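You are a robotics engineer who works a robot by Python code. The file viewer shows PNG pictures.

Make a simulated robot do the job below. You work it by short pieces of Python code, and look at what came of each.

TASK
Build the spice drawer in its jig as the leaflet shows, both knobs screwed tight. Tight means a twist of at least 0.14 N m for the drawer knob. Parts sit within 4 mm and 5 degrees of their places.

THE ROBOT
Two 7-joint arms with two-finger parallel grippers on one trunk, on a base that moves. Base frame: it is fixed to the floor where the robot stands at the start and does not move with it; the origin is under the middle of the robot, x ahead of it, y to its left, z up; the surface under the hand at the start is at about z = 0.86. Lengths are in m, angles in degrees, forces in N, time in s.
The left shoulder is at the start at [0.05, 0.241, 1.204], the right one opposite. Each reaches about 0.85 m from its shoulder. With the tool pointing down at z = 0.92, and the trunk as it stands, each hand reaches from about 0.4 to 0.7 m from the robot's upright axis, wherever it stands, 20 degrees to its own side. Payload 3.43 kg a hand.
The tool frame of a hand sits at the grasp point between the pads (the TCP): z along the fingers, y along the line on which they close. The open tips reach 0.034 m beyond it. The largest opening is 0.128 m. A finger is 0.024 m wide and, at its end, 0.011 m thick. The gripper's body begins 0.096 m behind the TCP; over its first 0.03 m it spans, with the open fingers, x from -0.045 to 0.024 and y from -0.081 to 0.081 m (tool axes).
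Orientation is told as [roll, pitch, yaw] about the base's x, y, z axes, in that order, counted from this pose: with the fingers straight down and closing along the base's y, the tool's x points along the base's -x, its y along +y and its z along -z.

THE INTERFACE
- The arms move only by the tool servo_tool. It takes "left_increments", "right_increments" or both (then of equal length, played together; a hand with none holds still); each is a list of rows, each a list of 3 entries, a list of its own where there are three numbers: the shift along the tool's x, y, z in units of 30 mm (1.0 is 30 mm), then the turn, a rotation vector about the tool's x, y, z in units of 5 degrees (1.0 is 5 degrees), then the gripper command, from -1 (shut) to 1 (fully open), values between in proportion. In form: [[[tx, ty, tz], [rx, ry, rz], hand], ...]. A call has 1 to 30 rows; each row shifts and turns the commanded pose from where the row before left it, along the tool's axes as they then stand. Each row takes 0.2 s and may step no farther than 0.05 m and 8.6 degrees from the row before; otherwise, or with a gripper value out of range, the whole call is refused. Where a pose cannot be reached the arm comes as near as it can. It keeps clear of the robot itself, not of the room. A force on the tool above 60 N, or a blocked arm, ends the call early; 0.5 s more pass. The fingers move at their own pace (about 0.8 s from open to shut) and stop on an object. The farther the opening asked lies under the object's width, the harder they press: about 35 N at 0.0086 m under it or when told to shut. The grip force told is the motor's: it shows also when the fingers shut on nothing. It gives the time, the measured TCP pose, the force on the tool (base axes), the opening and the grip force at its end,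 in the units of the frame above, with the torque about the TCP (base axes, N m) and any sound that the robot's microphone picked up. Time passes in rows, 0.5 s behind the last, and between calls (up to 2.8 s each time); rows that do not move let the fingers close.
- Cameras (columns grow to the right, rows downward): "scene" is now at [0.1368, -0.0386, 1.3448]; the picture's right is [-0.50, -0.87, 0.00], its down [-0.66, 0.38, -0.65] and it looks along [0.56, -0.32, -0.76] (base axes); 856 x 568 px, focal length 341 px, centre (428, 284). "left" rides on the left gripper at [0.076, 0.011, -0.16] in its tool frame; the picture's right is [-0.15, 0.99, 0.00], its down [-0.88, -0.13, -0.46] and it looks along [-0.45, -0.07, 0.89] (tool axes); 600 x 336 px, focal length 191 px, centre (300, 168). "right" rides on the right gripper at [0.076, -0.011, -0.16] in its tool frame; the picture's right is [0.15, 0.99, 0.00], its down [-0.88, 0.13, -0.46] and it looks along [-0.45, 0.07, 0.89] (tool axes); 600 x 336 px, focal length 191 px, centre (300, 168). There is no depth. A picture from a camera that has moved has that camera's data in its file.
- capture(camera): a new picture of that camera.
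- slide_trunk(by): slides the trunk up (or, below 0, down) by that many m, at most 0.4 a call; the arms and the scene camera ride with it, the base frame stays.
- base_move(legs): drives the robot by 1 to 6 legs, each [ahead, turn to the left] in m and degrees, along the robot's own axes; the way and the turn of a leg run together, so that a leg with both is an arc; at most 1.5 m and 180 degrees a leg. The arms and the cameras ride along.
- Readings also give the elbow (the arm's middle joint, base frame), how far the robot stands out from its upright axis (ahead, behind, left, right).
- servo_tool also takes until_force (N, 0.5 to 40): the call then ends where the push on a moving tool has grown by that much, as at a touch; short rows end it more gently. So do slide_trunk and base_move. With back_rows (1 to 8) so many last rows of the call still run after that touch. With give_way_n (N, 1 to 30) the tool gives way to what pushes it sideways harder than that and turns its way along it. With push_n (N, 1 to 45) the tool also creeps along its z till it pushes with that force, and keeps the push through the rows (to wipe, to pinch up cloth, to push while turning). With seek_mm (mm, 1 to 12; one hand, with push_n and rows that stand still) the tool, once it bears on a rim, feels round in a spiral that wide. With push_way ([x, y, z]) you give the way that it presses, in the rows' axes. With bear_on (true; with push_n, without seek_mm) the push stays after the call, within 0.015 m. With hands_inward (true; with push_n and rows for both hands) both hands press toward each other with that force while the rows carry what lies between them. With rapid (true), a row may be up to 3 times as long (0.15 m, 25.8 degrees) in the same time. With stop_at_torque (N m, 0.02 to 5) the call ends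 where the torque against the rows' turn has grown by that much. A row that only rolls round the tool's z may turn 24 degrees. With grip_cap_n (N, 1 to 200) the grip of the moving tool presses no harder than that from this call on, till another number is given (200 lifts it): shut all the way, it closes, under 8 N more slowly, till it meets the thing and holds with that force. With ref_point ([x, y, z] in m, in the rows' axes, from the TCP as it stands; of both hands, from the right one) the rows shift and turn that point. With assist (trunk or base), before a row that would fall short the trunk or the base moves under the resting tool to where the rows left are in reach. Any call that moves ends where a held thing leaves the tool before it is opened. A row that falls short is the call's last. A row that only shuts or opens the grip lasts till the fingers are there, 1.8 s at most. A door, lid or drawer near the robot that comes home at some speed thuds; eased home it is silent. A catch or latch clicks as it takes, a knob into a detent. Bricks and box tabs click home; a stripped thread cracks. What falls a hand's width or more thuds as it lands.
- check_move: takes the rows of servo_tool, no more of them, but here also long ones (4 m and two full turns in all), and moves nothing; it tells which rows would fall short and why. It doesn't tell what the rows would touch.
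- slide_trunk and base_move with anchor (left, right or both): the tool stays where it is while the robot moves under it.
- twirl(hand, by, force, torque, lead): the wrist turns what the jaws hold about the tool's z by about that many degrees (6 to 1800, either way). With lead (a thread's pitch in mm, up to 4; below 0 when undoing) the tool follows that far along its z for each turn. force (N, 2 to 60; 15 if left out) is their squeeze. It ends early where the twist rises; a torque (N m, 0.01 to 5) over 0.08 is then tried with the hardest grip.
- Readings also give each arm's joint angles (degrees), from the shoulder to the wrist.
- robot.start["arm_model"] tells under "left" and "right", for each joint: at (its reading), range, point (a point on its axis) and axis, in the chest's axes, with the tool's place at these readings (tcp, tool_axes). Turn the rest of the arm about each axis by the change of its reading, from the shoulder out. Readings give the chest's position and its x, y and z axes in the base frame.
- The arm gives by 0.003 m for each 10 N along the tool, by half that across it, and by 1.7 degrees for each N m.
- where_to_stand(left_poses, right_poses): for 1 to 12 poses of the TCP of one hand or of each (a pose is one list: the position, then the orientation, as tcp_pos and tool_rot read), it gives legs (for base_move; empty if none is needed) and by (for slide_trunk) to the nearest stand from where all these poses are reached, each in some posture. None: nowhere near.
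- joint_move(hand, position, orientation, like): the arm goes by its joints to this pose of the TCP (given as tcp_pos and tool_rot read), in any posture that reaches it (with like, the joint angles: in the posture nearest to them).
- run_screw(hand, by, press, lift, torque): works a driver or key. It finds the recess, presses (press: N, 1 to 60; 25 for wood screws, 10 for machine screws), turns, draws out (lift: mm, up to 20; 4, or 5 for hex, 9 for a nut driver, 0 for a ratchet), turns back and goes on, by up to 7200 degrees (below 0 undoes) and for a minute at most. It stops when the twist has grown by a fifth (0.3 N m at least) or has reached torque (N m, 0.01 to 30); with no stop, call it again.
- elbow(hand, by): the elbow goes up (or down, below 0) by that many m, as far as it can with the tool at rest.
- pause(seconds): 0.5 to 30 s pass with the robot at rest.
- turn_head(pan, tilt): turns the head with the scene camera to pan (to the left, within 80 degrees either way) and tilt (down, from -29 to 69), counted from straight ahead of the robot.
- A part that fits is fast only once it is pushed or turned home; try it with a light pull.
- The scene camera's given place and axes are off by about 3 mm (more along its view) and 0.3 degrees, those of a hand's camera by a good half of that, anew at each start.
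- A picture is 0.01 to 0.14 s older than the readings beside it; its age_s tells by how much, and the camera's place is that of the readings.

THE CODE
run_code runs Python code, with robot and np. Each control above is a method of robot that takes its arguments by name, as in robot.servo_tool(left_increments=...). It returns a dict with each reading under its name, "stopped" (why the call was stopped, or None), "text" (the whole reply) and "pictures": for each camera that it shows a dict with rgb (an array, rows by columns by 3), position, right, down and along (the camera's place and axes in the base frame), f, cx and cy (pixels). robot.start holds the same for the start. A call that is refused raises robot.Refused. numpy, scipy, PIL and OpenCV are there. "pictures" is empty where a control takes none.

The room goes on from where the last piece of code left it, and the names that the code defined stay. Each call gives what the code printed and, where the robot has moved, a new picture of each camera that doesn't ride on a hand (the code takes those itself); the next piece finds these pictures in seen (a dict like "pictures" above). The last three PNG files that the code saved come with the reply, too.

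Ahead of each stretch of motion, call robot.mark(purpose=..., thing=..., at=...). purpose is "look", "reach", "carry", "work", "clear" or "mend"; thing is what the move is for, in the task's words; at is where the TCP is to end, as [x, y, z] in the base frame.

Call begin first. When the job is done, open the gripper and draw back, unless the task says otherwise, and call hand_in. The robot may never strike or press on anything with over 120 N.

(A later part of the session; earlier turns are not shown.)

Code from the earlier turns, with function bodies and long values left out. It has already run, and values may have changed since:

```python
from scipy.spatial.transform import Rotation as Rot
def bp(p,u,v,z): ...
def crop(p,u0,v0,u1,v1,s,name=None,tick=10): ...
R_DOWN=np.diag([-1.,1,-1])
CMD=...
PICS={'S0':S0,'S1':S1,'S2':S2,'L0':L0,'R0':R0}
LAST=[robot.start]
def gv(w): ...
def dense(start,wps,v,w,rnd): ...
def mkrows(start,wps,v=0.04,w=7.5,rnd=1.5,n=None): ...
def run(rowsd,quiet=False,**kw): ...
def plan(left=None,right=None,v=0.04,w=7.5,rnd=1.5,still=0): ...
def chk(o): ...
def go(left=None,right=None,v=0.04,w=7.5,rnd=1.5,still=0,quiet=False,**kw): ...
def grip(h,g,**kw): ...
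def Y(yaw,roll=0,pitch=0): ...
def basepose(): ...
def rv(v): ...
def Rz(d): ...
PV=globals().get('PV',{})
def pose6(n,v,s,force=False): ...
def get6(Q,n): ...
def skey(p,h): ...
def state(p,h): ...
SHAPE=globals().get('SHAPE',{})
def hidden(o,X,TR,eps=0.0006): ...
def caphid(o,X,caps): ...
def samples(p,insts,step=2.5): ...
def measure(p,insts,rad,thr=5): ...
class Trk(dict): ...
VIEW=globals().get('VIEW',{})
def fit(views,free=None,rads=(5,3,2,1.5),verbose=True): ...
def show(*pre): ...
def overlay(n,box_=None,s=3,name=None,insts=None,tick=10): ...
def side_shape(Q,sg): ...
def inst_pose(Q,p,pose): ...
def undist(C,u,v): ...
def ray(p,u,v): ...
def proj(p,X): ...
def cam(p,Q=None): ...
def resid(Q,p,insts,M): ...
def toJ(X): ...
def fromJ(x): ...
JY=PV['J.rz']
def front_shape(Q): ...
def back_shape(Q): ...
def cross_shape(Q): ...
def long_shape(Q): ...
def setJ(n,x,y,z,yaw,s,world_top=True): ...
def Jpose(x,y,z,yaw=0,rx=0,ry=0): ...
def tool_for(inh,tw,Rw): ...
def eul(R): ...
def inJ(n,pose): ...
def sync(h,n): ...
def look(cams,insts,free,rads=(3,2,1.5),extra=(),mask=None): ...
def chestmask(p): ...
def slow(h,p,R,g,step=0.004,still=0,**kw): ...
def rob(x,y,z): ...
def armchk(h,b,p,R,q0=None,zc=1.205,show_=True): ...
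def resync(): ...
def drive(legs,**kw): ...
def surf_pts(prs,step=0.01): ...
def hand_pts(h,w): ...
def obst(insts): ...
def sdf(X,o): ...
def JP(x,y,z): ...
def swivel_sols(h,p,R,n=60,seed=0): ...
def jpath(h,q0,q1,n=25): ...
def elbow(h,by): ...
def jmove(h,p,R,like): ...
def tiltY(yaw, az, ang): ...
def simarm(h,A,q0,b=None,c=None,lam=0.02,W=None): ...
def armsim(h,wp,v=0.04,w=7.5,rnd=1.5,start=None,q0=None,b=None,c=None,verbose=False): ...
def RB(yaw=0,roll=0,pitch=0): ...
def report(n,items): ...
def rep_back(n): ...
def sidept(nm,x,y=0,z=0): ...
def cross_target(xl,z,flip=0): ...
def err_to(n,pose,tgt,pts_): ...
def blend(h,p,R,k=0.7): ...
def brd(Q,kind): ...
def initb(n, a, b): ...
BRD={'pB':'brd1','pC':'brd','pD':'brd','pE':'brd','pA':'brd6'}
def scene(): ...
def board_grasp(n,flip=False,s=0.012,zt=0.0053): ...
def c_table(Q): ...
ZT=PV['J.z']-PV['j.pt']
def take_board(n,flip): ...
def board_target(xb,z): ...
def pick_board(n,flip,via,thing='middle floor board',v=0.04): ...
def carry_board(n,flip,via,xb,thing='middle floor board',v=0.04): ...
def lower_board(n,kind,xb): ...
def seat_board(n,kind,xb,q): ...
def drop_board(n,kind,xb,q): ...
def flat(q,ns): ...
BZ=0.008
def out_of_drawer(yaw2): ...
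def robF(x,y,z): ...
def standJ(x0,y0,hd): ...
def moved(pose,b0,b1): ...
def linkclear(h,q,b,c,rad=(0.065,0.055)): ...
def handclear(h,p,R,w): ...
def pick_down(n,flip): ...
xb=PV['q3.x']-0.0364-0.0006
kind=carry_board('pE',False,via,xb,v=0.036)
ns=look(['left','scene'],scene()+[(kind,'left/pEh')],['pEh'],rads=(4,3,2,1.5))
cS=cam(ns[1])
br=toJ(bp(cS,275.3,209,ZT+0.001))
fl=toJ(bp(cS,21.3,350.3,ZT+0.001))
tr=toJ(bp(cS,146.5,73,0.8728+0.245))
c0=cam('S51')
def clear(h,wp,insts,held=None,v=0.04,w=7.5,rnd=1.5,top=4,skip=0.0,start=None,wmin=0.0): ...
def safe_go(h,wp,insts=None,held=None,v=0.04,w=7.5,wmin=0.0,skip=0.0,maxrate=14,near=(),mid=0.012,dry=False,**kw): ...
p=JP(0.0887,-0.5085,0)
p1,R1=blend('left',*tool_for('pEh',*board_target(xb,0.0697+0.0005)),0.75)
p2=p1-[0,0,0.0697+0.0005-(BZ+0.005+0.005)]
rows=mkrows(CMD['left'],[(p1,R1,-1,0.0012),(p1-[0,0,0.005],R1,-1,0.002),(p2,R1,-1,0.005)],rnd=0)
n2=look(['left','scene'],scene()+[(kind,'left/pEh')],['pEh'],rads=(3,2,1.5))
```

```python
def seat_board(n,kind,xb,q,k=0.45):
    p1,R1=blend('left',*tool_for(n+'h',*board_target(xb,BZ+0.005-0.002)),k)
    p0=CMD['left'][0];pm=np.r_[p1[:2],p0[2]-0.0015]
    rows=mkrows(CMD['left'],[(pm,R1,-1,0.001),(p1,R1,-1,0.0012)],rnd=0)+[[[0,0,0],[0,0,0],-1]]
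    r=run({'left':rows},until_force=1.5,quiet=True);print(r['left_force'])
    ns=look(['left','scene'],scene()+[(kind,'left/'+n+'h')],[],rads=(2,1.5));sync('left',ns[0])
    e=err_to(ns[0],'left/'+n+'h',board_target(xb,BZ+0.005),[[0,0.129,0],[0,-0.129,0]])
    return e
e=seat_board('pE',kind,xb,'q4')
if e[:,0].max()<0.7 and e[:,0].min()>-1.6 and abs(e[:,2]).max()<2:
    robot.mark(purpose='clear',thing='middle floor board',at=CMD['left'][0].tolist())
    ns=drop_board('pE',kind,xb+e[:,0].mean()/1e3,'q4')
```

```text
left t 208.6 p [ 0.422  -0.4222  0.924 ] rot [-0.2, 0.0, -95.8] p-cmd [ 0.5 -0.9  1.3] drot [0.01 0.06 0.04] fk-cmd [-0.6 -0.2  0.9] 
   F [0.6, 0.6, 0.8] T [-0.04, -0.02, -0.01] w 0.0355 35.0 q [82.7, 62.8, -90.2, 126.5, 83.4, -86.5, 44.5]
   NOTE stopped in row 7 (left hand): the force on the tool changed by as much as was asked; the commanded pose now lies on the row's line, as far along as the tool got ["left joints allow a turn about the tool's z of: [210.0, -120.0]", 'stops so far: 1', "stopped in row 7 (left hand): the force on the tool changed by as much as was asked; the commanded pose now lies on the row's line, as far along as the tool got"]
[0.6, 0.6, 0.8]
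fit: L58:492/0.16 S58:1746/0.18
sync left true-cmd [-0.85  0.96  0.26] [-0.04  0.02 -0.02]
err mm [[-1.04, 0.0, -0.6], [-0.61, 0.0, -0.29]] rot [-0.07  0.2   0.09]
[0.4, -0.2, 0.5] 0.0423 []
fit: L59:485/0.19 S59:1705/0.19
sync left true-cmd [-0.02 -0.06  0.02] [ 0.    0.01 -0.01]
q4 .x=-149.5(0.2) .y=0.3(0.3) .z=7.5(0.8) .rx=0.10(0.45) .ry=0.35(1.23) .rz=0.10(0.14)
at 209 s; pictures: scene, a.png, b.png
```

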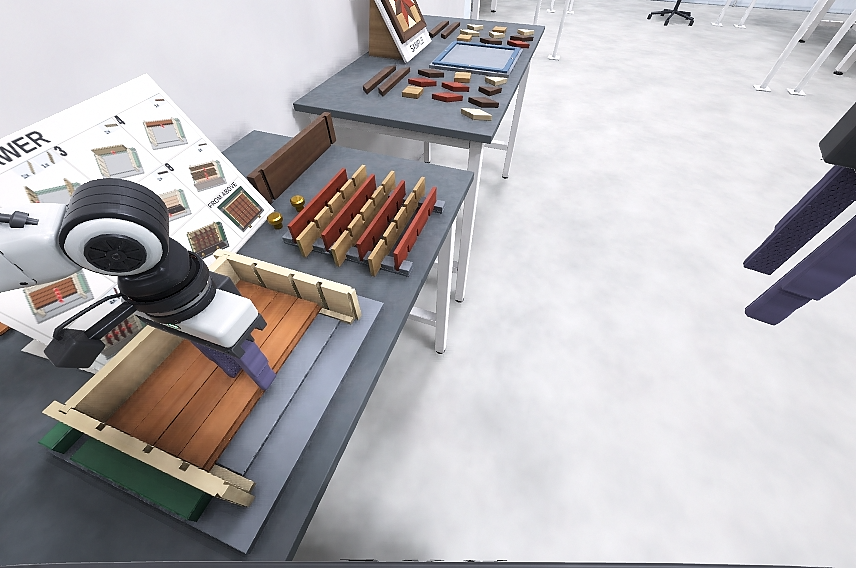

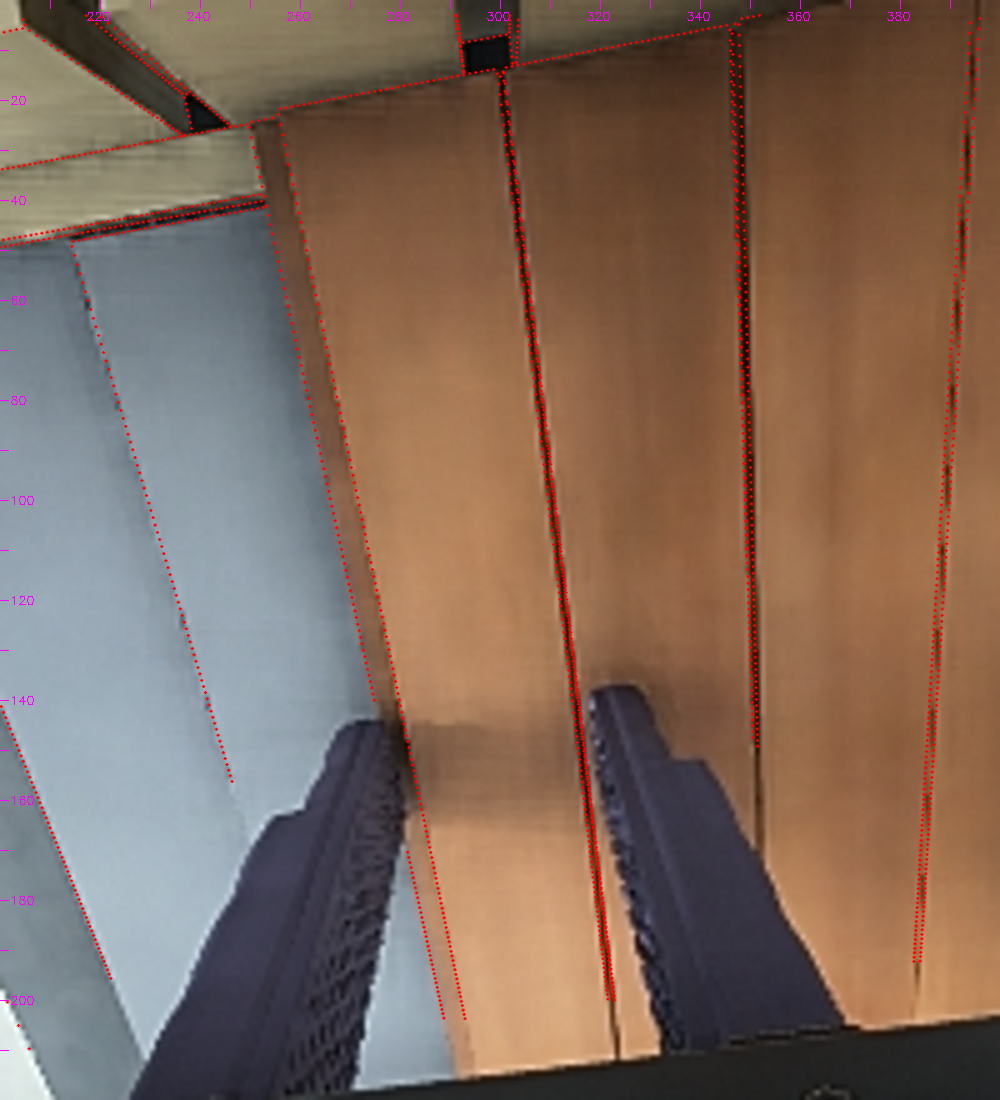

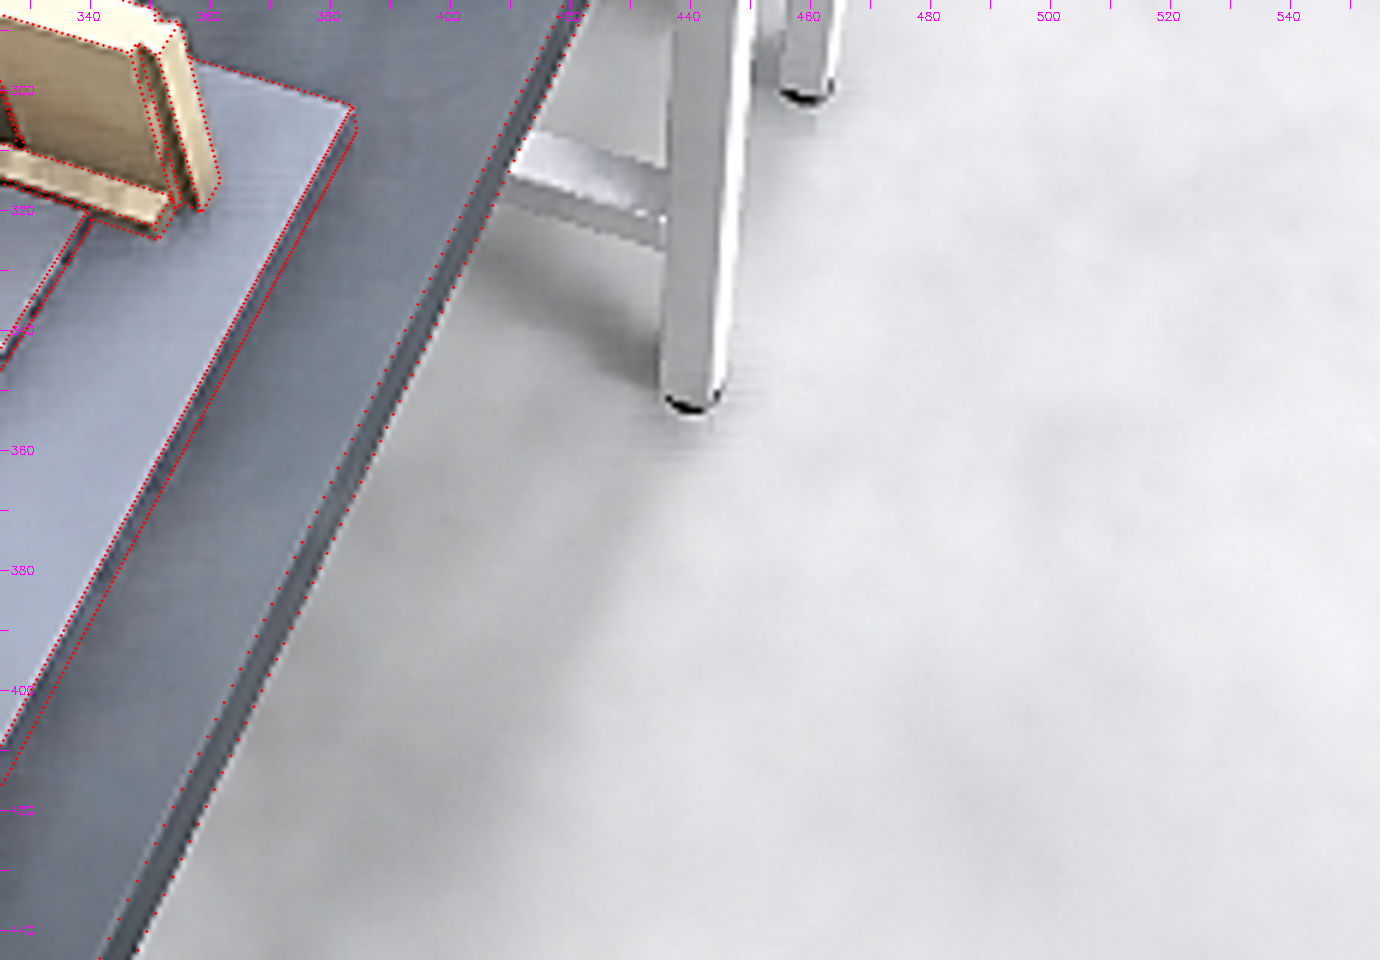

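```python
pose6('q4',[-0.1495,0.0002,0.008,0,0,0.1],[.002,.001,0,0,0,.5],True)
g0=CMD['left'][2];tt,Rc=CMD['left'][:2];gF=gv(0.056)
RF=tiltY(JY+90,JY-90,25)
wp=[(tt+[0,0,0.035],Rc,g0,0.016),(JP(-0.14,0.05,1.0),Y(JY-72),g0),(JP(-0.02,0.22,1.005),Y(JY-5),g0),(JP(0.15,0.28,0.975),tiltY(JY+62,JY-90,8),gF),(JP(0.28,0.19,0.935),RF,gF)]
robot.mark(purpose='reach',thing='middle floor board',at=JP(0.30,0.105,0.90).tolist())
Q=safe_go('left',wp,skip=0.1,v=0.036,dry=True)
b=basepose();c=np.array(LAST[0]['chest position'])
print([linkclear('left',q[:7],b,c)[0] for q in Q[::12]],linkclear('left',Q[-1,:7],b,c))
```

```text
clear hand [(25, 'sideL:sL0', 0.2), (33, 'brd:q30', 0.0), (33, 'brd:q40', 0.0), (34, 'back:bk0', 0.37)]
sim left rows 29 err 0.0 rate [ 2  6  5 11  8  4  6] margin [71 24 39  6 46 17 57] end [  99   97 -108   56  118  -70  114]
[{'leaflet': 185, 'wall': 293}, {'leaflet': 193, 'wall': 292}, {'leaflet': 232, 'wall': 287}, {'leaflet': 260, 'wall': 303}, {'leaflet': 256, 'wall': 340}, {'leaflet': 240, 'wall': 337}, {'leaflet': 212, 'wall': 277}, {'leaflet': 199, 'wall': 221}, {'leaflet': 187, 'wall': 159}, {'leaflet': 158, 'wall': 72}] ({'leaflet': 154, 'wall': 52}, array([0.01, 0.42, 0.32]), array([0.28, 0.29, 0.28]))
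at 209 s; pictures: scene
```

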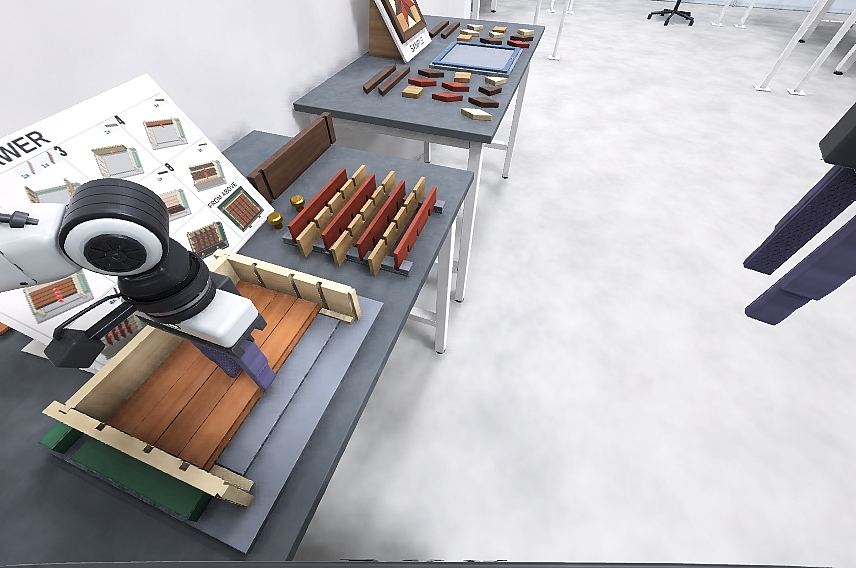

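```python
r=safe_go('left',wp,skip=0.1,v=0.036)
ns=look(['left','scene'],scene(),[]);sync('left',ns[0]);overlay(ns[0],None,2,'a.png');crop(PICS[ns[0]],200,0,420,200,5,'b.png')
```

```text
clear hand [(25, 'sideL:sL0', 0.2), (33, 'brd:q30', 0.0), (33, 'brd:q40', 0.0), (34, 'back:bk0', 0.37)]
sim left rows 29 err 0.0 rate [ 2  6  5 11  8  4  6] margin [71 24 39  6 46 17 57] end [  99   97 -108   56  118  -70  114]
left t 215.9 p [ 0.8861 -0.2913  0.9375] rot [0.0, 24.9, 84.0] p-cmd [ 1.5 -2.1  2.5] drot [ 0.1  -0.01 -0.16] fk-cmd [ 0.7 -1.7  1.5] 
   F [0.1, 0.4, 0.4] T [-0.01, 0.02, 0.01] w 0.0556 0.1 q [94.1, 96.4, -104.1, 55.6, 118.4, -70.2, 113.5]
   NOTE None ["left joints allow a turn about the tool's z of: [280.0, -60.0]", 'stops so far: 1']
fit: L60:290/0.49 S60:2021/0.18
sync left true-cmd [ 1.46 -1.1   1.48] [ 0.04 -0.08 -0.22]
at 216 s; pictures: scene, a.png, b.png
```

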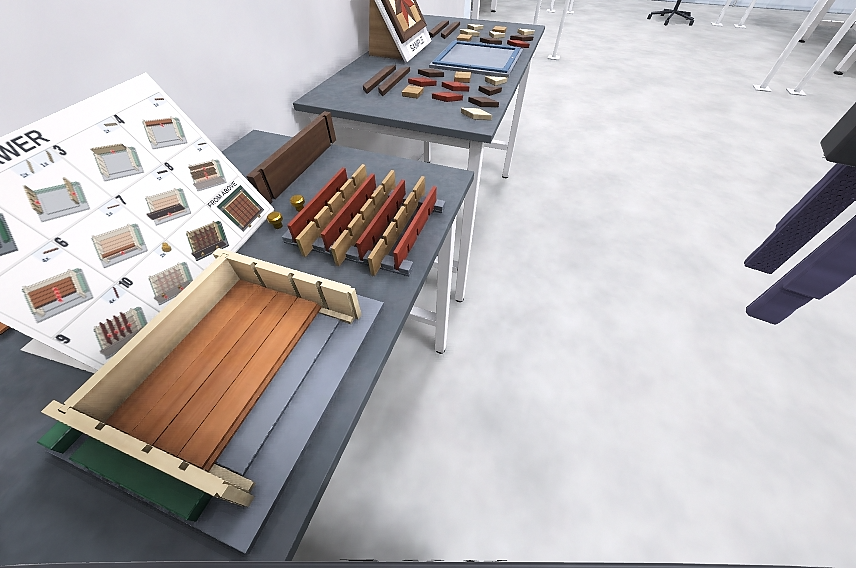

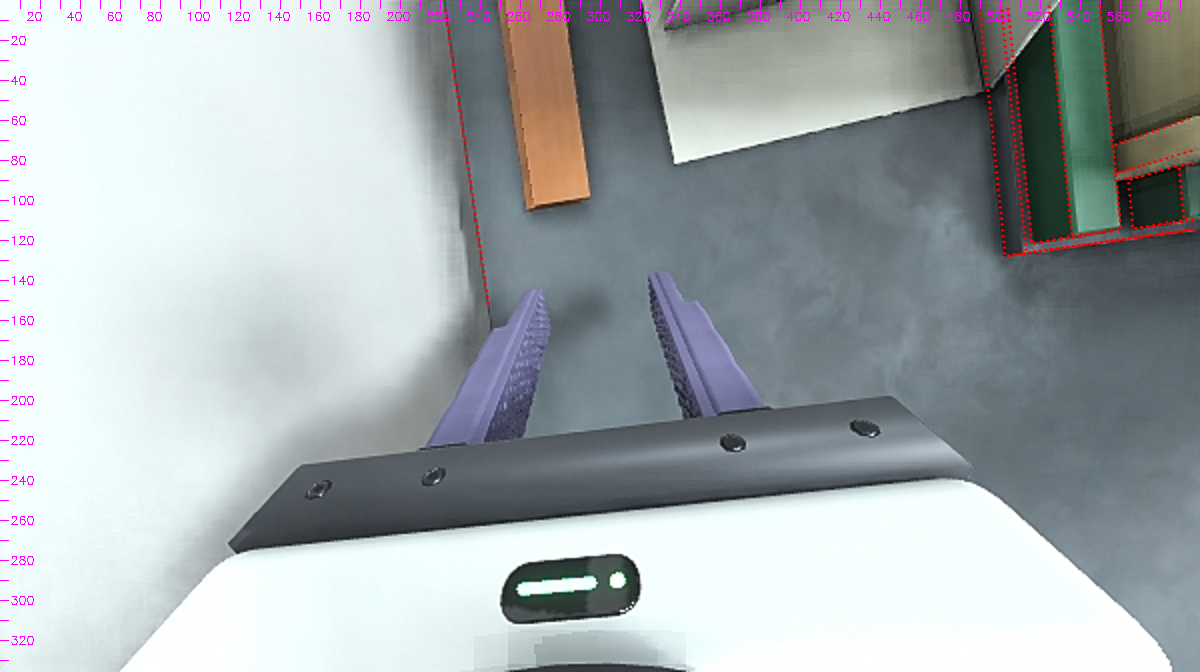

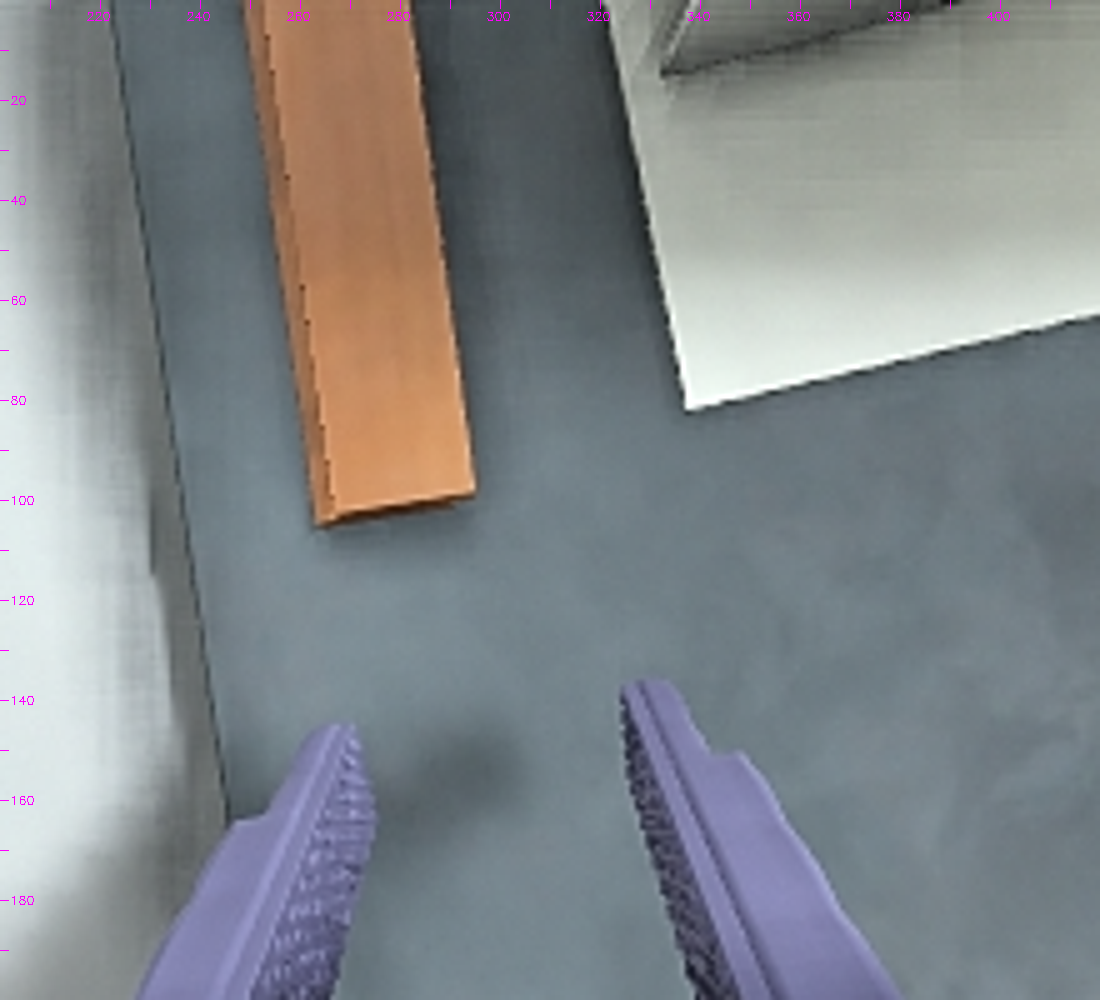

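```python
cL=cam(ns[0])
a=toJ(bp(cL,295.3,98.3,ZT+0.01));a2=toJ(bp(cL,282,0,ZT+0.01));print('F near edge',a,a2)
print('foot',toJ(bp(cL,337.3,82,ZT+0.002)),toJ(bp(cL,321,0,ZT+0.002)),toJ(bp(cL,493,46,ZT+0.002)),'strut',toJ(bp(cL,332.5,14.6,ZT+0.002)))
p=JP(a[0],a[1]-0.1295,0);pose6('pF',[p[0],p[1],0,0,0,JY-180],[.004,.004,0,0,0,2],True);BRD['pF']='brd'
for n in ns: VIEW[n]=scene()
fit(ns,free=['pF',state(PICS[ns[0]],'left')],rads=(4,3,2,1.5));show('pF');print(inJ(ns[0],'top/pF'))
overlay(ns[0],(200,0,420,200),5,'b.png')
```

```text
F near edge [ 0.2789  0.1059 -0.0024] [ 0.2786 -0.0165 -0.0024]
foot [ 0.2227  0.0913 -0.0104] [ 0.2297 -0.0139 -0.0104] [ 0.0312  0.0788 -0.0104] strut [ 0.2178  0.0066 -0.0104]
fit: L60:462/0.29 S60:2021/0.18
pF .x=862.0(0.3) .y=-501.6(0.3) .z=0.0(0.0) .rx=0.00(0.00) .ry=0.00(0.00) .rz=-185.92(0.15)
(array([279.08, -23.58, -12.41]), array([  0.  ,   0.  , 179.91]))
at 216 s; pictures: b.png
```

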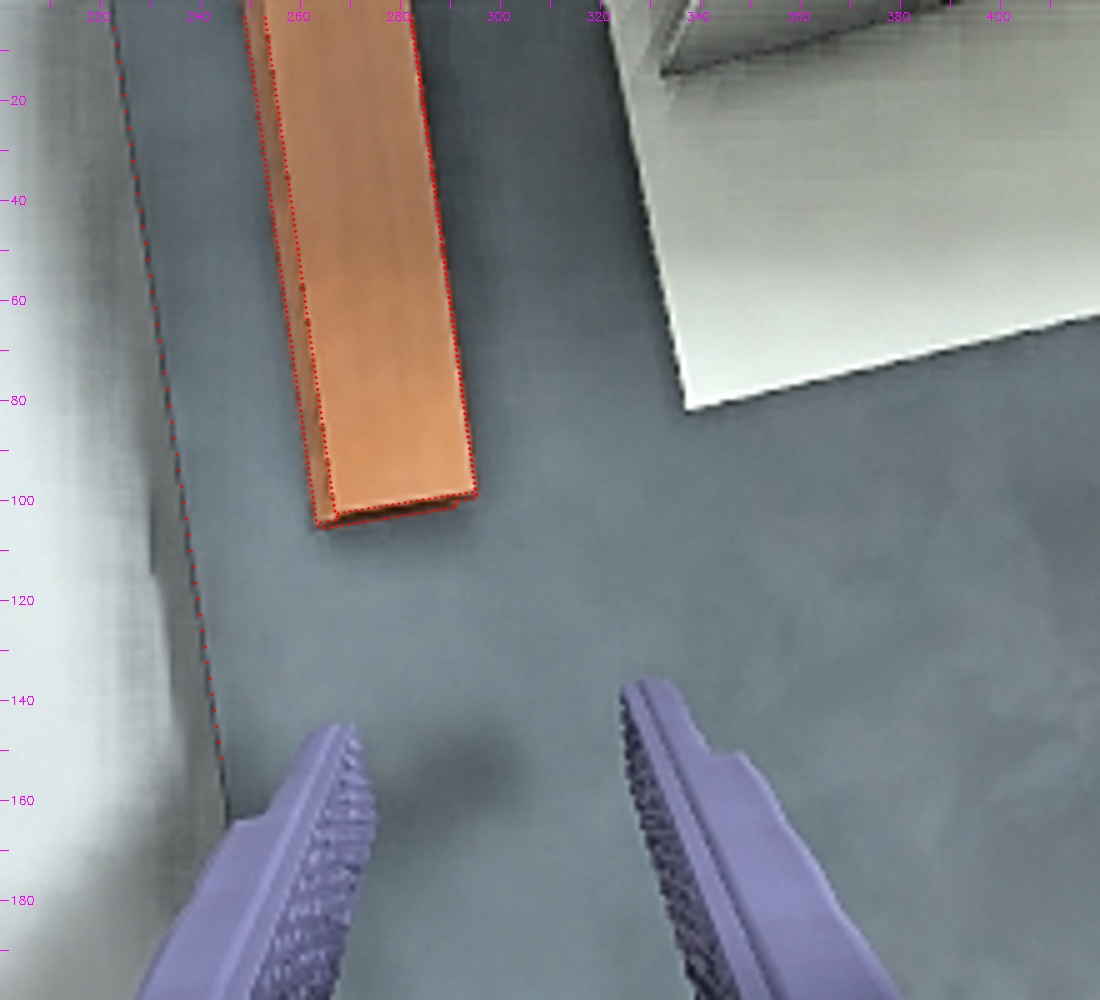

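```python
PV['lf.x0']=0.035;PV['lf.x1']=0.212;PV['lf.yl']=0.088
b=basepose();c=np.array(LAST[0]['chest position']);q0=LAST[0]['left_joint angles']
def Fpose(lean,yy,x=0.3003,zc=0.0015,roll=2):
    R=tiltY(JY+90,JY-90,lean);R=rv(-roll*(Rz(JY)@np.array([0,1.,0])))@R
    tip=JP(x,yy,ZT+zc+0.012*np.sin(np.radians(lean)));return tip-0.034*R[:,2],R
for lean in(12,16,20,25):
    p,R=Fpose(lean,0.088);q,e=armchk('left',b,p,R,q0=q0,zc=1.2,show_=False)
    print(lean,np.round(q),'err %.4f'%e,linkclear('left',q,b,c),handclear('left',p,R,0.056),np.round(Rz(-JY)@R[:,2],3))
for yy in(0.15,0.18,0.21):
    p=JP(0.277,yy,ZT+0.039);R=Y(JY+90);q,e=armchk('left',b,p,R,q0=q0,zc=1.2,show_=False)
    print(yy,np.round(q),'err %.4f'%e,linkclear('left',q,b,c),handclear('left',p,R,0.056))
```

```text
12 [  87.   72. -108.   35.  116.  -70.  119.] err 0.0000 ({'leaflet': 35, 'wall': 38}, array([0.04, 0.29, 0.31]), array([0.29, 0.15, 0.25])) {'leaflet': 33, 'wall': 18} [ 0.034 -0.208 -0.978]
16 [  86.   75. -107.   38.  119.  -67.  118.] err 0.0000 ({'leaflet': 50, 'wall': 38}, array([0.04, 0.3 , 0.31]), array([0.29, 0.16, 0.25])) {'leaflet': 41, 'wall': 18} [ 0.034 -0.276 -0.961]
20 [  85.   78. -106.   40.  123.  -65.  115.] err 0.0000 ({'leaflet': 65, 'wall': 38}, array([0.03, 0.32, 0.31]), array([0.29, 0.18, 0.25])) {'leaflet': 44, 'wall': 17} [ 0.033 -0.342 -0.939]
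25 [  83.   80. -106.   42.  130.  -62.  111.] err 0.0000 ({'leaflet': 84, 'wall': 37}, array([0.03, 0.33, 0.31]), array([0.29, 0.2 , 0.24])) {'leaflet': 44, 'wall': 17} [ 0.032 -0.423 -0.906]
0.15 [  93.   77. -111.   46.  104.  -77.  128.] err 0.0000 ({'leaflet': 37, 'wall': 52}, array([0.04, 0.32, 0.32]), array([0.28, 0.15, 0.26])) {'leaflet': 24, 'wall': 37}
0.18 [  93.   82. -110.   49.  102.  -77.  127.] err 0.0000 ({'leaflet': 61, 'wall': 52}, array([0.03, 0.34, 0.32]), array([0.28, 0.18, 0.26])) {'leaflet': 37, 'wall': 37}
0.21 [  92.   86. -108.   52.  100.  -78.  125.] err 0.0000 ({'leaflet': 87, 'wall': 52}, array([0.03, 0.37, 0.32]), array([0.28, 0.21, 0.26])) {'leaflet': 40, 'wall': 37}
at 216 s; pictures: none, as the robot has not moved
```

```python
pF,RF=Fpose(14,0.087,zc=0.0012,roll=1)
wp=[(pF+Rz(JY)@[0,0.012,0.02],RF,gF,0.025),(pF,RF,gF,0.005)]
r=safe_go('left',wp,v=0.025,w=4,near=('pF','TB'),until_force=3)
ns=look(['left'],scene(),['pF']);sync('left',ns[0]);print(toJ(CMD['left'][0])*1e3,toJ(pF)*1e3);overlay(ns[0],(200,0,420,200),5,'b.png')
```

```text
clear hand [(1, 'table:TB0', 0.99), (6, 'brd:pF0', 0.99), (16, 'wall', 0.52), (40, 'leaflet', 0.99)]
sim left rows 10 err 0.0 rate [1 7 1 6 2 1 3] margin [76 51 40 33 46 43 52] end [  86   72 -107   35  118  -70  118]
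left t 220.7 p [ 0.8941 -0.3837  0.8973] rot [-1.1, 14.1, 84.2] p-cmd [-0.5  1.8 -0.2] drot [-0.11 -0.06  0.31] fk-cmd [-1.2  0.2  1.3] 
   F [0.1, -0.4, -0.2] T [0.02, -0.01, 0.02] w 0.0556 0.1 q [84.4, 73.3, -104.2, 36.7, 117.1, -68.8, 119.0]
   NOTE None ["left joints allow a turn about the tool's z of: [290.0, -50.0]", 'stops so far: 1']
fit: L61:401/0.23
sync left true-cmd [-1.49  2.51 -1.12] [-0.12 -0.11  0.18]
[297.9871  97.5663  23.5531] [299.7265  95.2255  24.6762]
at 221 s; pictures: scene, b.png
```

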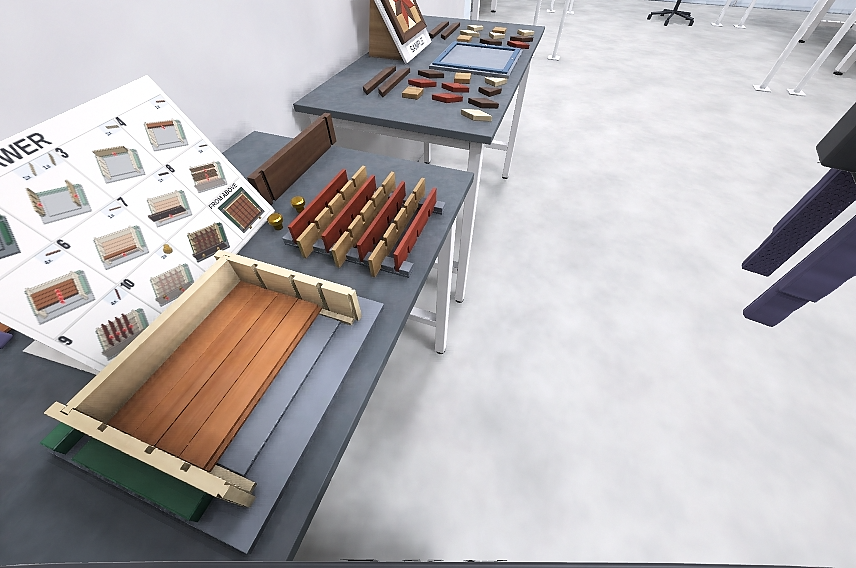

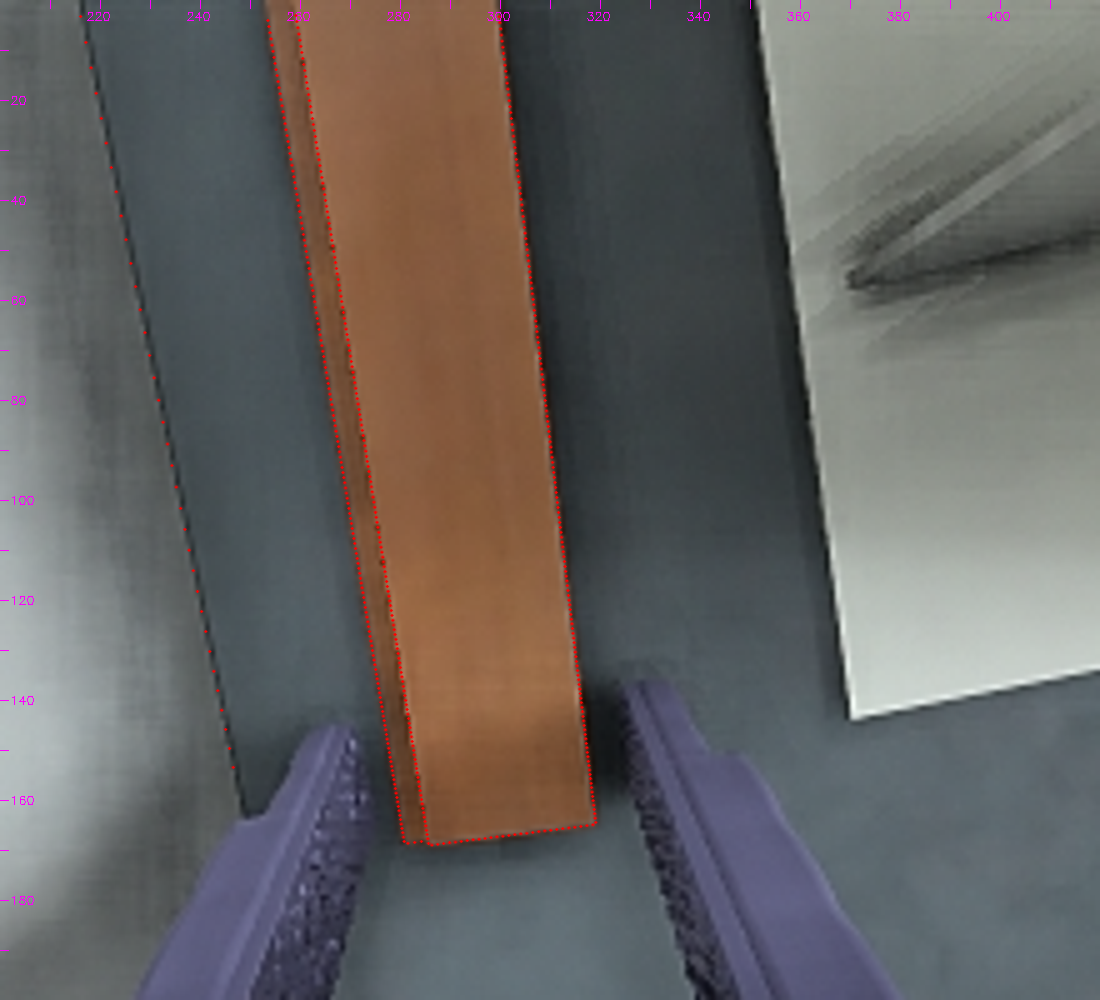

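```python
r=grip('left',-1,quiet=True);print(r['left_grip_width'],r['left_gripper_force'],r['left_force'])
assert 0.033<r['left_grip_width']<0.044
tt,Rc=CMD['left'][:2];d=Rz(JY)@np.array([-0.018,0.21,0.0015])
robot.mark(purpose='carry',thing='middle floor board',at=(tt+d).tolist())
r=safe_go('left',[(tt+Rz(JY)@[0,0.01,0.0015],Rc,-1,0.01),(tt+d,Rc,-1)],v=0.03,wmin=0.042,near=('pF','TB'),mid=0.01)
p=np.array([PV['pF.x'],PV['pF.y'],0])+d+Rz(JY)@[-0.002,0,0];pose6('pF',[p[0],p[1],0,0,0,JY-180],[.004,.004,0,0,0,2],True)
ns=look(['left'],scene(),['pF'],rads=(5,3,2,1.5));sync('left',ns[0]);print(inJ(ns[0],'top/pF'));overlay(ns[0],None,2,'b.png')
```

```text
0.0416 35.3 [0.3, -0.2, 0.3]
clear hand [(-2, 'brd:pF0', 0.2), (-1, 'table:TB0', 0.0), (18, 'wall', 0.11), (39, 'leaflet', 0.0)]
sim left rows 9 err 0.0 rate [1 5 1 5 1 0 3] margin [84 44 41 35 47 46 53] end [  85  103 -106   55  116  -69  106]
left t 224.2 p [ 0.8975 -0.174   0.8991] rot [-0.9, 14.1, 84.2] p-cmd [ 0.9 -1.8  1.3] drot [0.03 0.24 0.08] fk-cmd [ 1.4 -2.3  1.9] 
   F [0.1, 0.1, -0.5] T [0.06, 0.0, 0.01] w 0.0416 34.6 q [82.0, 102.7, -102.5, 54.6, 117.5, -69.2, 106.3]
   NOTE None ["left joints allow a turn about the tool's z of: [280.0, -60.0]", 'stops so far: 1']
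fit: L62:255/0.30
sync left true-cmd [ 0.04 -0.95  0.91] [-0.04  0.23  0.1 ]
(array([260.32, 185.95, -12.41]), array([   0.  ,    0.  , -179.52]))
at 224 s; pictures: scene, b.png
```

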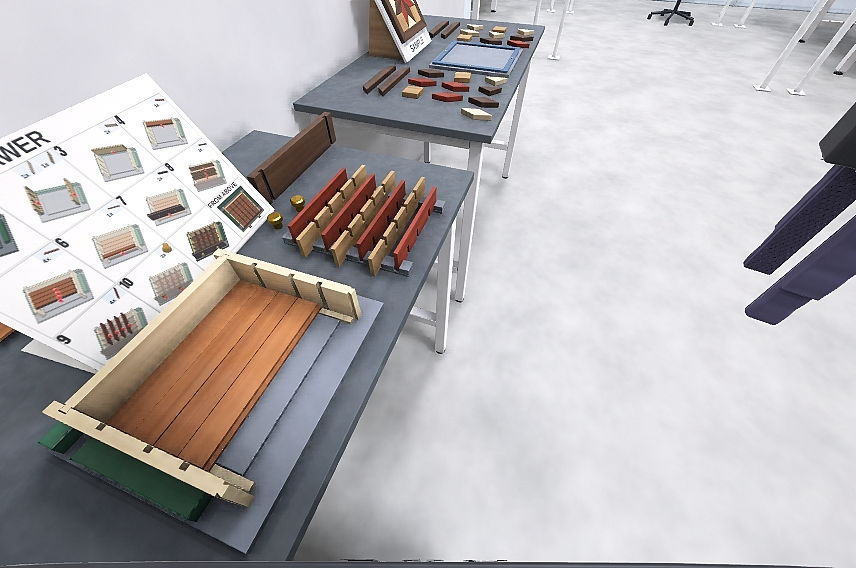

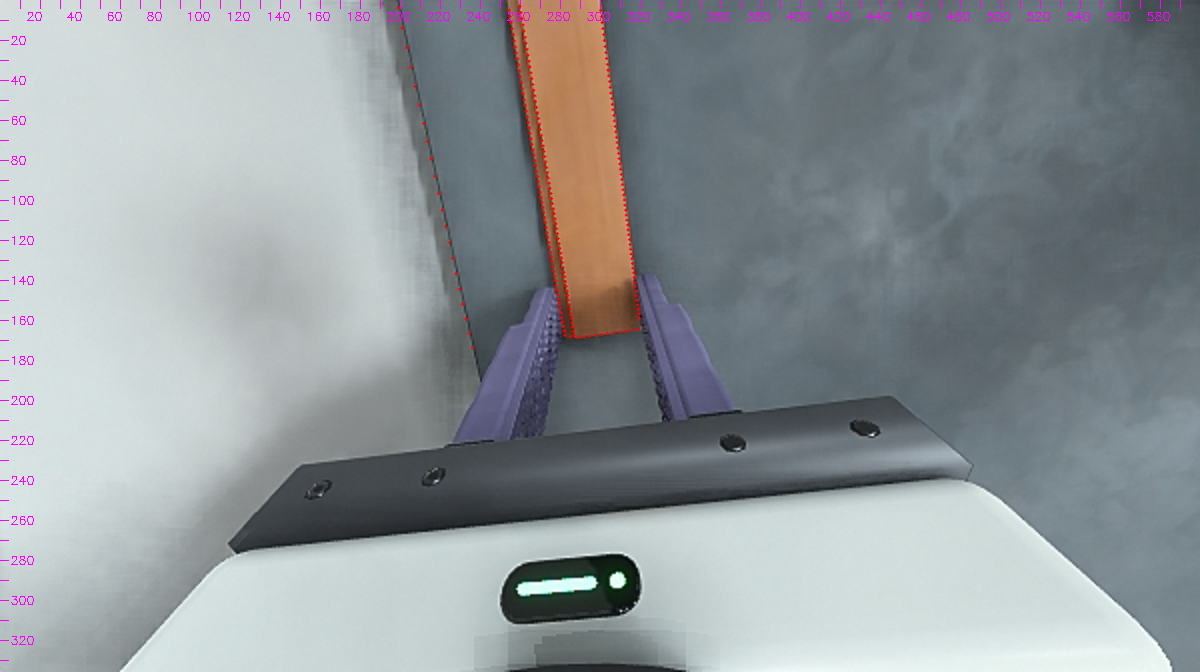

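```python
g,Rg,w=board_grasp('pF',False);tt,Rc=CMD['left'][:2]
robot.mark(purpose='reach',thing='middle floor board',at=g.tolist())
r=run({'left':[[[0,0,0.05],[0,0,0],-1],[[0,0,0],[0,0,0],gv(0.052)],[[0,0,0],[0,0,0],gv(0.052)]]},quiet=True);print(r['left_grip_width'])
tt=CMD['left'][0]
wp=[(tt+Rz(JY)@[0,-0.015,0.018],Rc,gv(0.052),0.012),(g+[0,0,0.015],Rg,gv(w+0.007))]
r=safe_go('left',wp,v=0.025,w=4,near=('pF','TB'))
ns=look(['left'],scene(),['pF'],rads=(4,3,2,1.5));sync('left',ns[0]);print(inJ(ns[0],'top/pF'));overlay(ns[0],None,2,'a.png')
ns=pick_down('pF',False);overlay(ns[0],(200,0,400,220),5,'b.png')
```

```text
0.0525
clear hand [(0, 'table:TB0', 0.0), (5, 'brd:pF0', 0.0), (32, 'leaflet', 0.83), (35, 'wall', 0.99)]
sim left rows 8 err 0.0 rate [1 5 2 3 5 3 5] margin [88 44 44 48 46 33 43] end [ 82  82 -92  50  95 -82 129]
left t 227.8 p [ 0.8838 -0.3075  0.9153] rot [0.0, 0.0, 84.4] p-cmd [ 2.1 -2.6  0.6] drot [ 0.   -0.   -0.25] fk-cmd [ 2.7 -2.6  0.2] 
   F [0.4, 0.4, -0.4] T [-0.01, 0.05, 0.0] w 0.0485 0.0 q [79.9, 81.1, -90.1, 48.7, 95.5, -81.4, 127.9]
   NOTE None ["left joints allow a turn about the tool's z of: [300.0, -40.0]", 'stops so far: 1']
fit: L63:516/0.26
sync left true-cmd [ 1.21 -1.43 -0.79] [ 0.02 -0.05 -0.27]
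(array([260.04, 185.19, -12.41]), array([   0.  ,    0.  , -179.52]))
hover err [ 1.5615 -0.7031 14.2063]
left t 230.0 p [ 0.8817 -0.3068  0.8999] rot [0.0, 0.0, 84.9] p-cmd [ 0.2 -1.1  3.2] drot [-0.    0.01  0.29] fk-cmd [ 0.8 -0.5  2.7] 
   F [-0.2, -0.7, 0.6] T [0.02, 0.0, -0.01] w 0.0425 0.1 q [77.4, 81.0, -90.6, 48.9, 97.2, -78.9, 128.5]
   NOTE stopped in row 8 (left hand): the force on the tool changed by as much as was asked; the commanded pose now lies on the row's line, as far along as the tool got ["left joints allow a turn about the tool's z of: [300.0, -40.0]", 'stops so far: 1', "stopped in row 8 (left hand): the force on the tool changed by as much as was asked; the commanded pose now lies on the row's line, as far along as the tool got"]
fit: L64:430/0.33
sync left true-cmd [-0.22  1.56 -1.46] [-0.05 -0.05 -0.09]
tip height 4.058092499431676 [-0.2149 -0.9258 -1.2419]
at 230 s; pictures: scene, a.png, b.png
```

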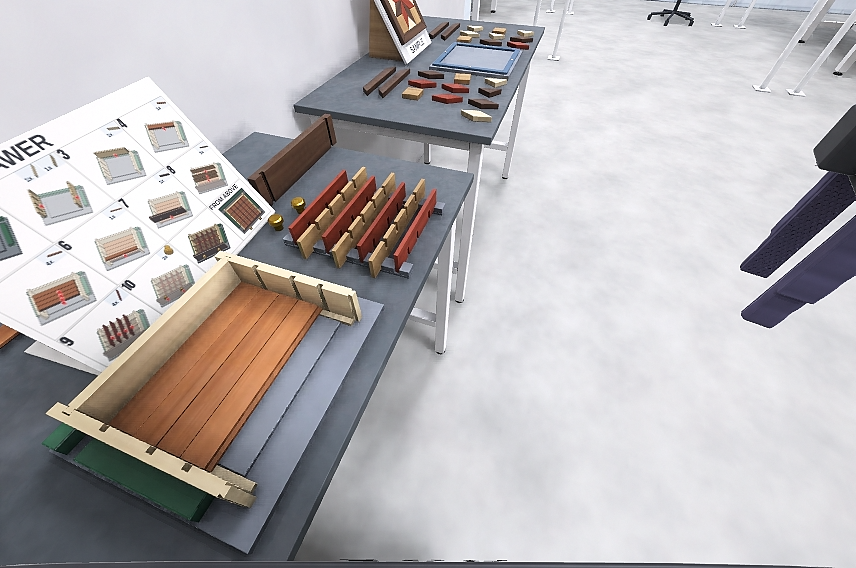

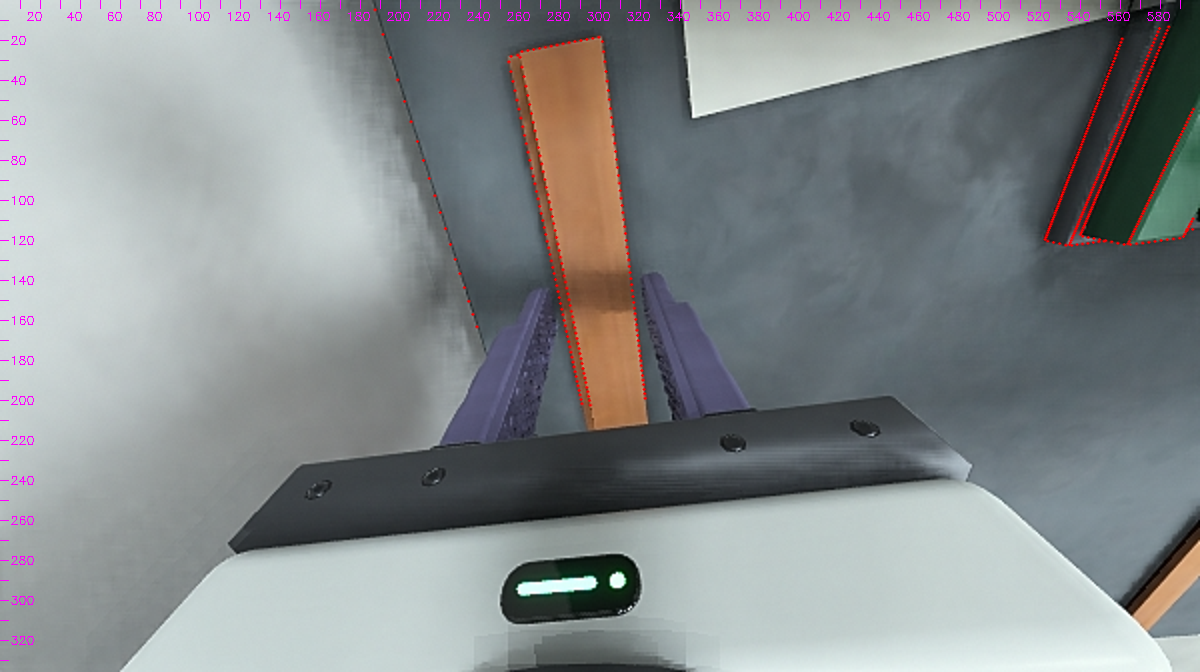

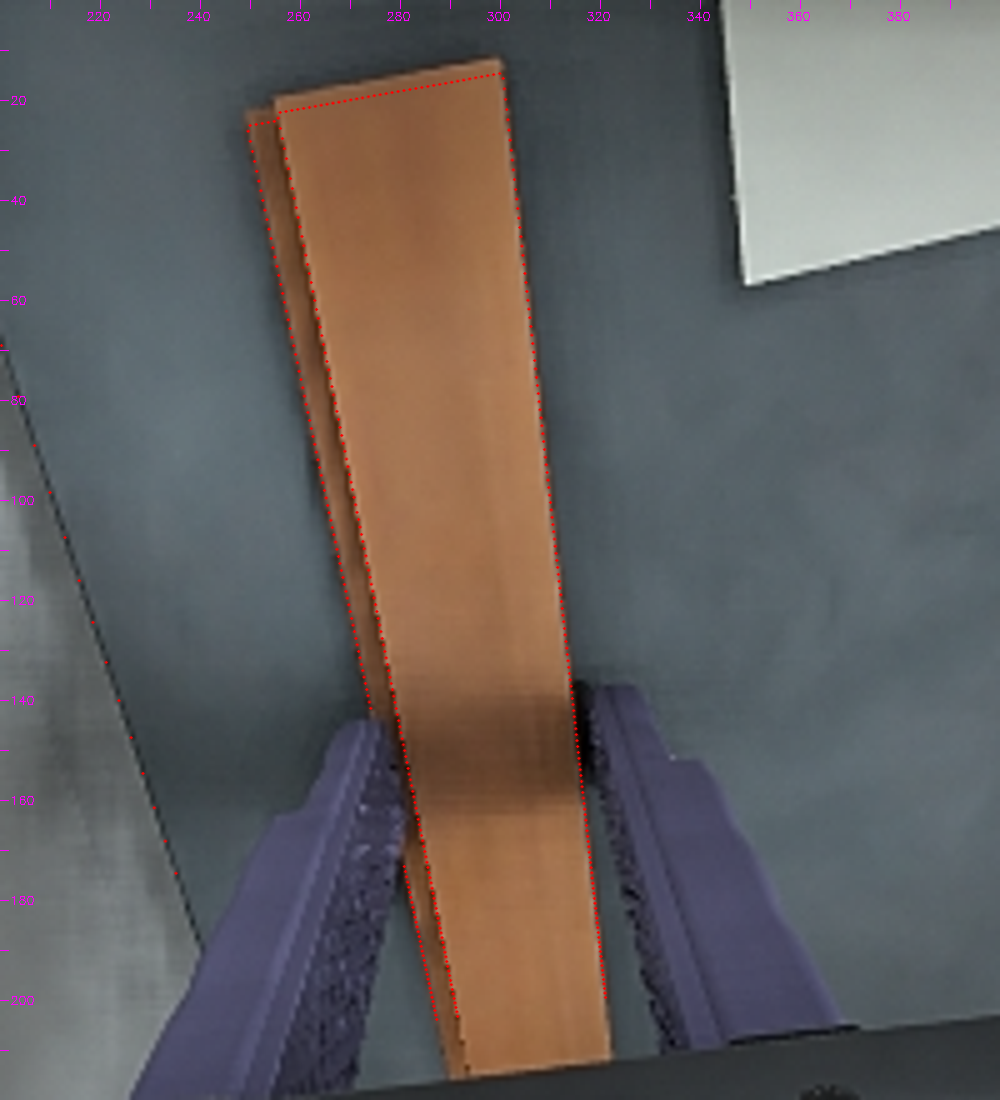

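```python
fit(ns,free=['pF'],rads=(4,3,2))
xb=PV['q4.x']-0.0364-0.0003
via=[(JP(0.235,0.27,0.955),Y(JY+84),-1),(JP(0.12,0.32,0.975),Y(JY+52),-1),(JP(0.0,0.27,0.995),Y(JY+5),-1),(JP(-0.10,0.07,1.0),Y(JY-62),-1)]
kind=carry_board('pF',False,via,xb,v=0.036)
ns=look(['left','scene'],scene()+[(kind,'left/pFh')],['pFh'],rads=(4,3,2,1.5));show('pFh')
e=err_to(ns[0],'left/pFh',board_target(xb,0.0697),[[0,0.129,0],[0,-0.129,0]])
overlay(ns[0],(200,0,400,220),5,'a.png');overlay(ns[1],(100,220,400,540),4,'b.png')
```

```text
fit: L64:449/0.29
width 0.0356 expected 0.0364 35.2 [-0.6, 0.4, 0.5]
in hand [ 11.0959  18.071  -38.0331]
clear hand [(19, 'leaflet', 0.01), (21, 'sideL:sL0', 0.6), (26, 'back:bk0', 0.68), (42, 'wall', 0.0)]
clear part [(5, 'sideL:sL0', 1.0), (5, 'sideR:sR0', 1.0), (16, 'back:bk0', 0.6), (24, 'leaflet', 0.6)]
sim left rows 32 err 0.0 rate [3 7 1 9 2 3 6] margin [83 17 56  7 67 17 42] end [ 84  57 -80 129  91 -96  53]
left t 238.0 p [ 0.3849 -0.4185  0.9875] rot [0.0, 0.1, -95.6] p-cmd [ 0.3 -0.7  1. ] drot [ 0.1  -0.01  0.23] fk-cmd [-0.1 -0.1  1. ] 
   F [0.1, -0.3, -0.5] T [0.03, -0.01, 0.02] w 0.0356 34.8 q [83.4, 56.8, -79.3, 129.5, 90.6, -96.4, 53.3]
   NOTE None ["left joints allow a turn about the tool's z of: [220.0, -120.0]", 'stops so far: 1']
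fit: L65:549/0.17 S65:1752/0.18
pFh .x=10.9(0.1) .y=18.4(0.1) .z=-38.9(0.3) .rx=0.01(0.13) .ry=-0.33(0.44) .rz=89.77(0.07)
err mm [[-0.27, 1.15, 6.17], [0.26, 1.15, 5.58]] rot [ 0.13 -0.29  0.12]
at 238 s; pictures: scene, a.png, b.png
```

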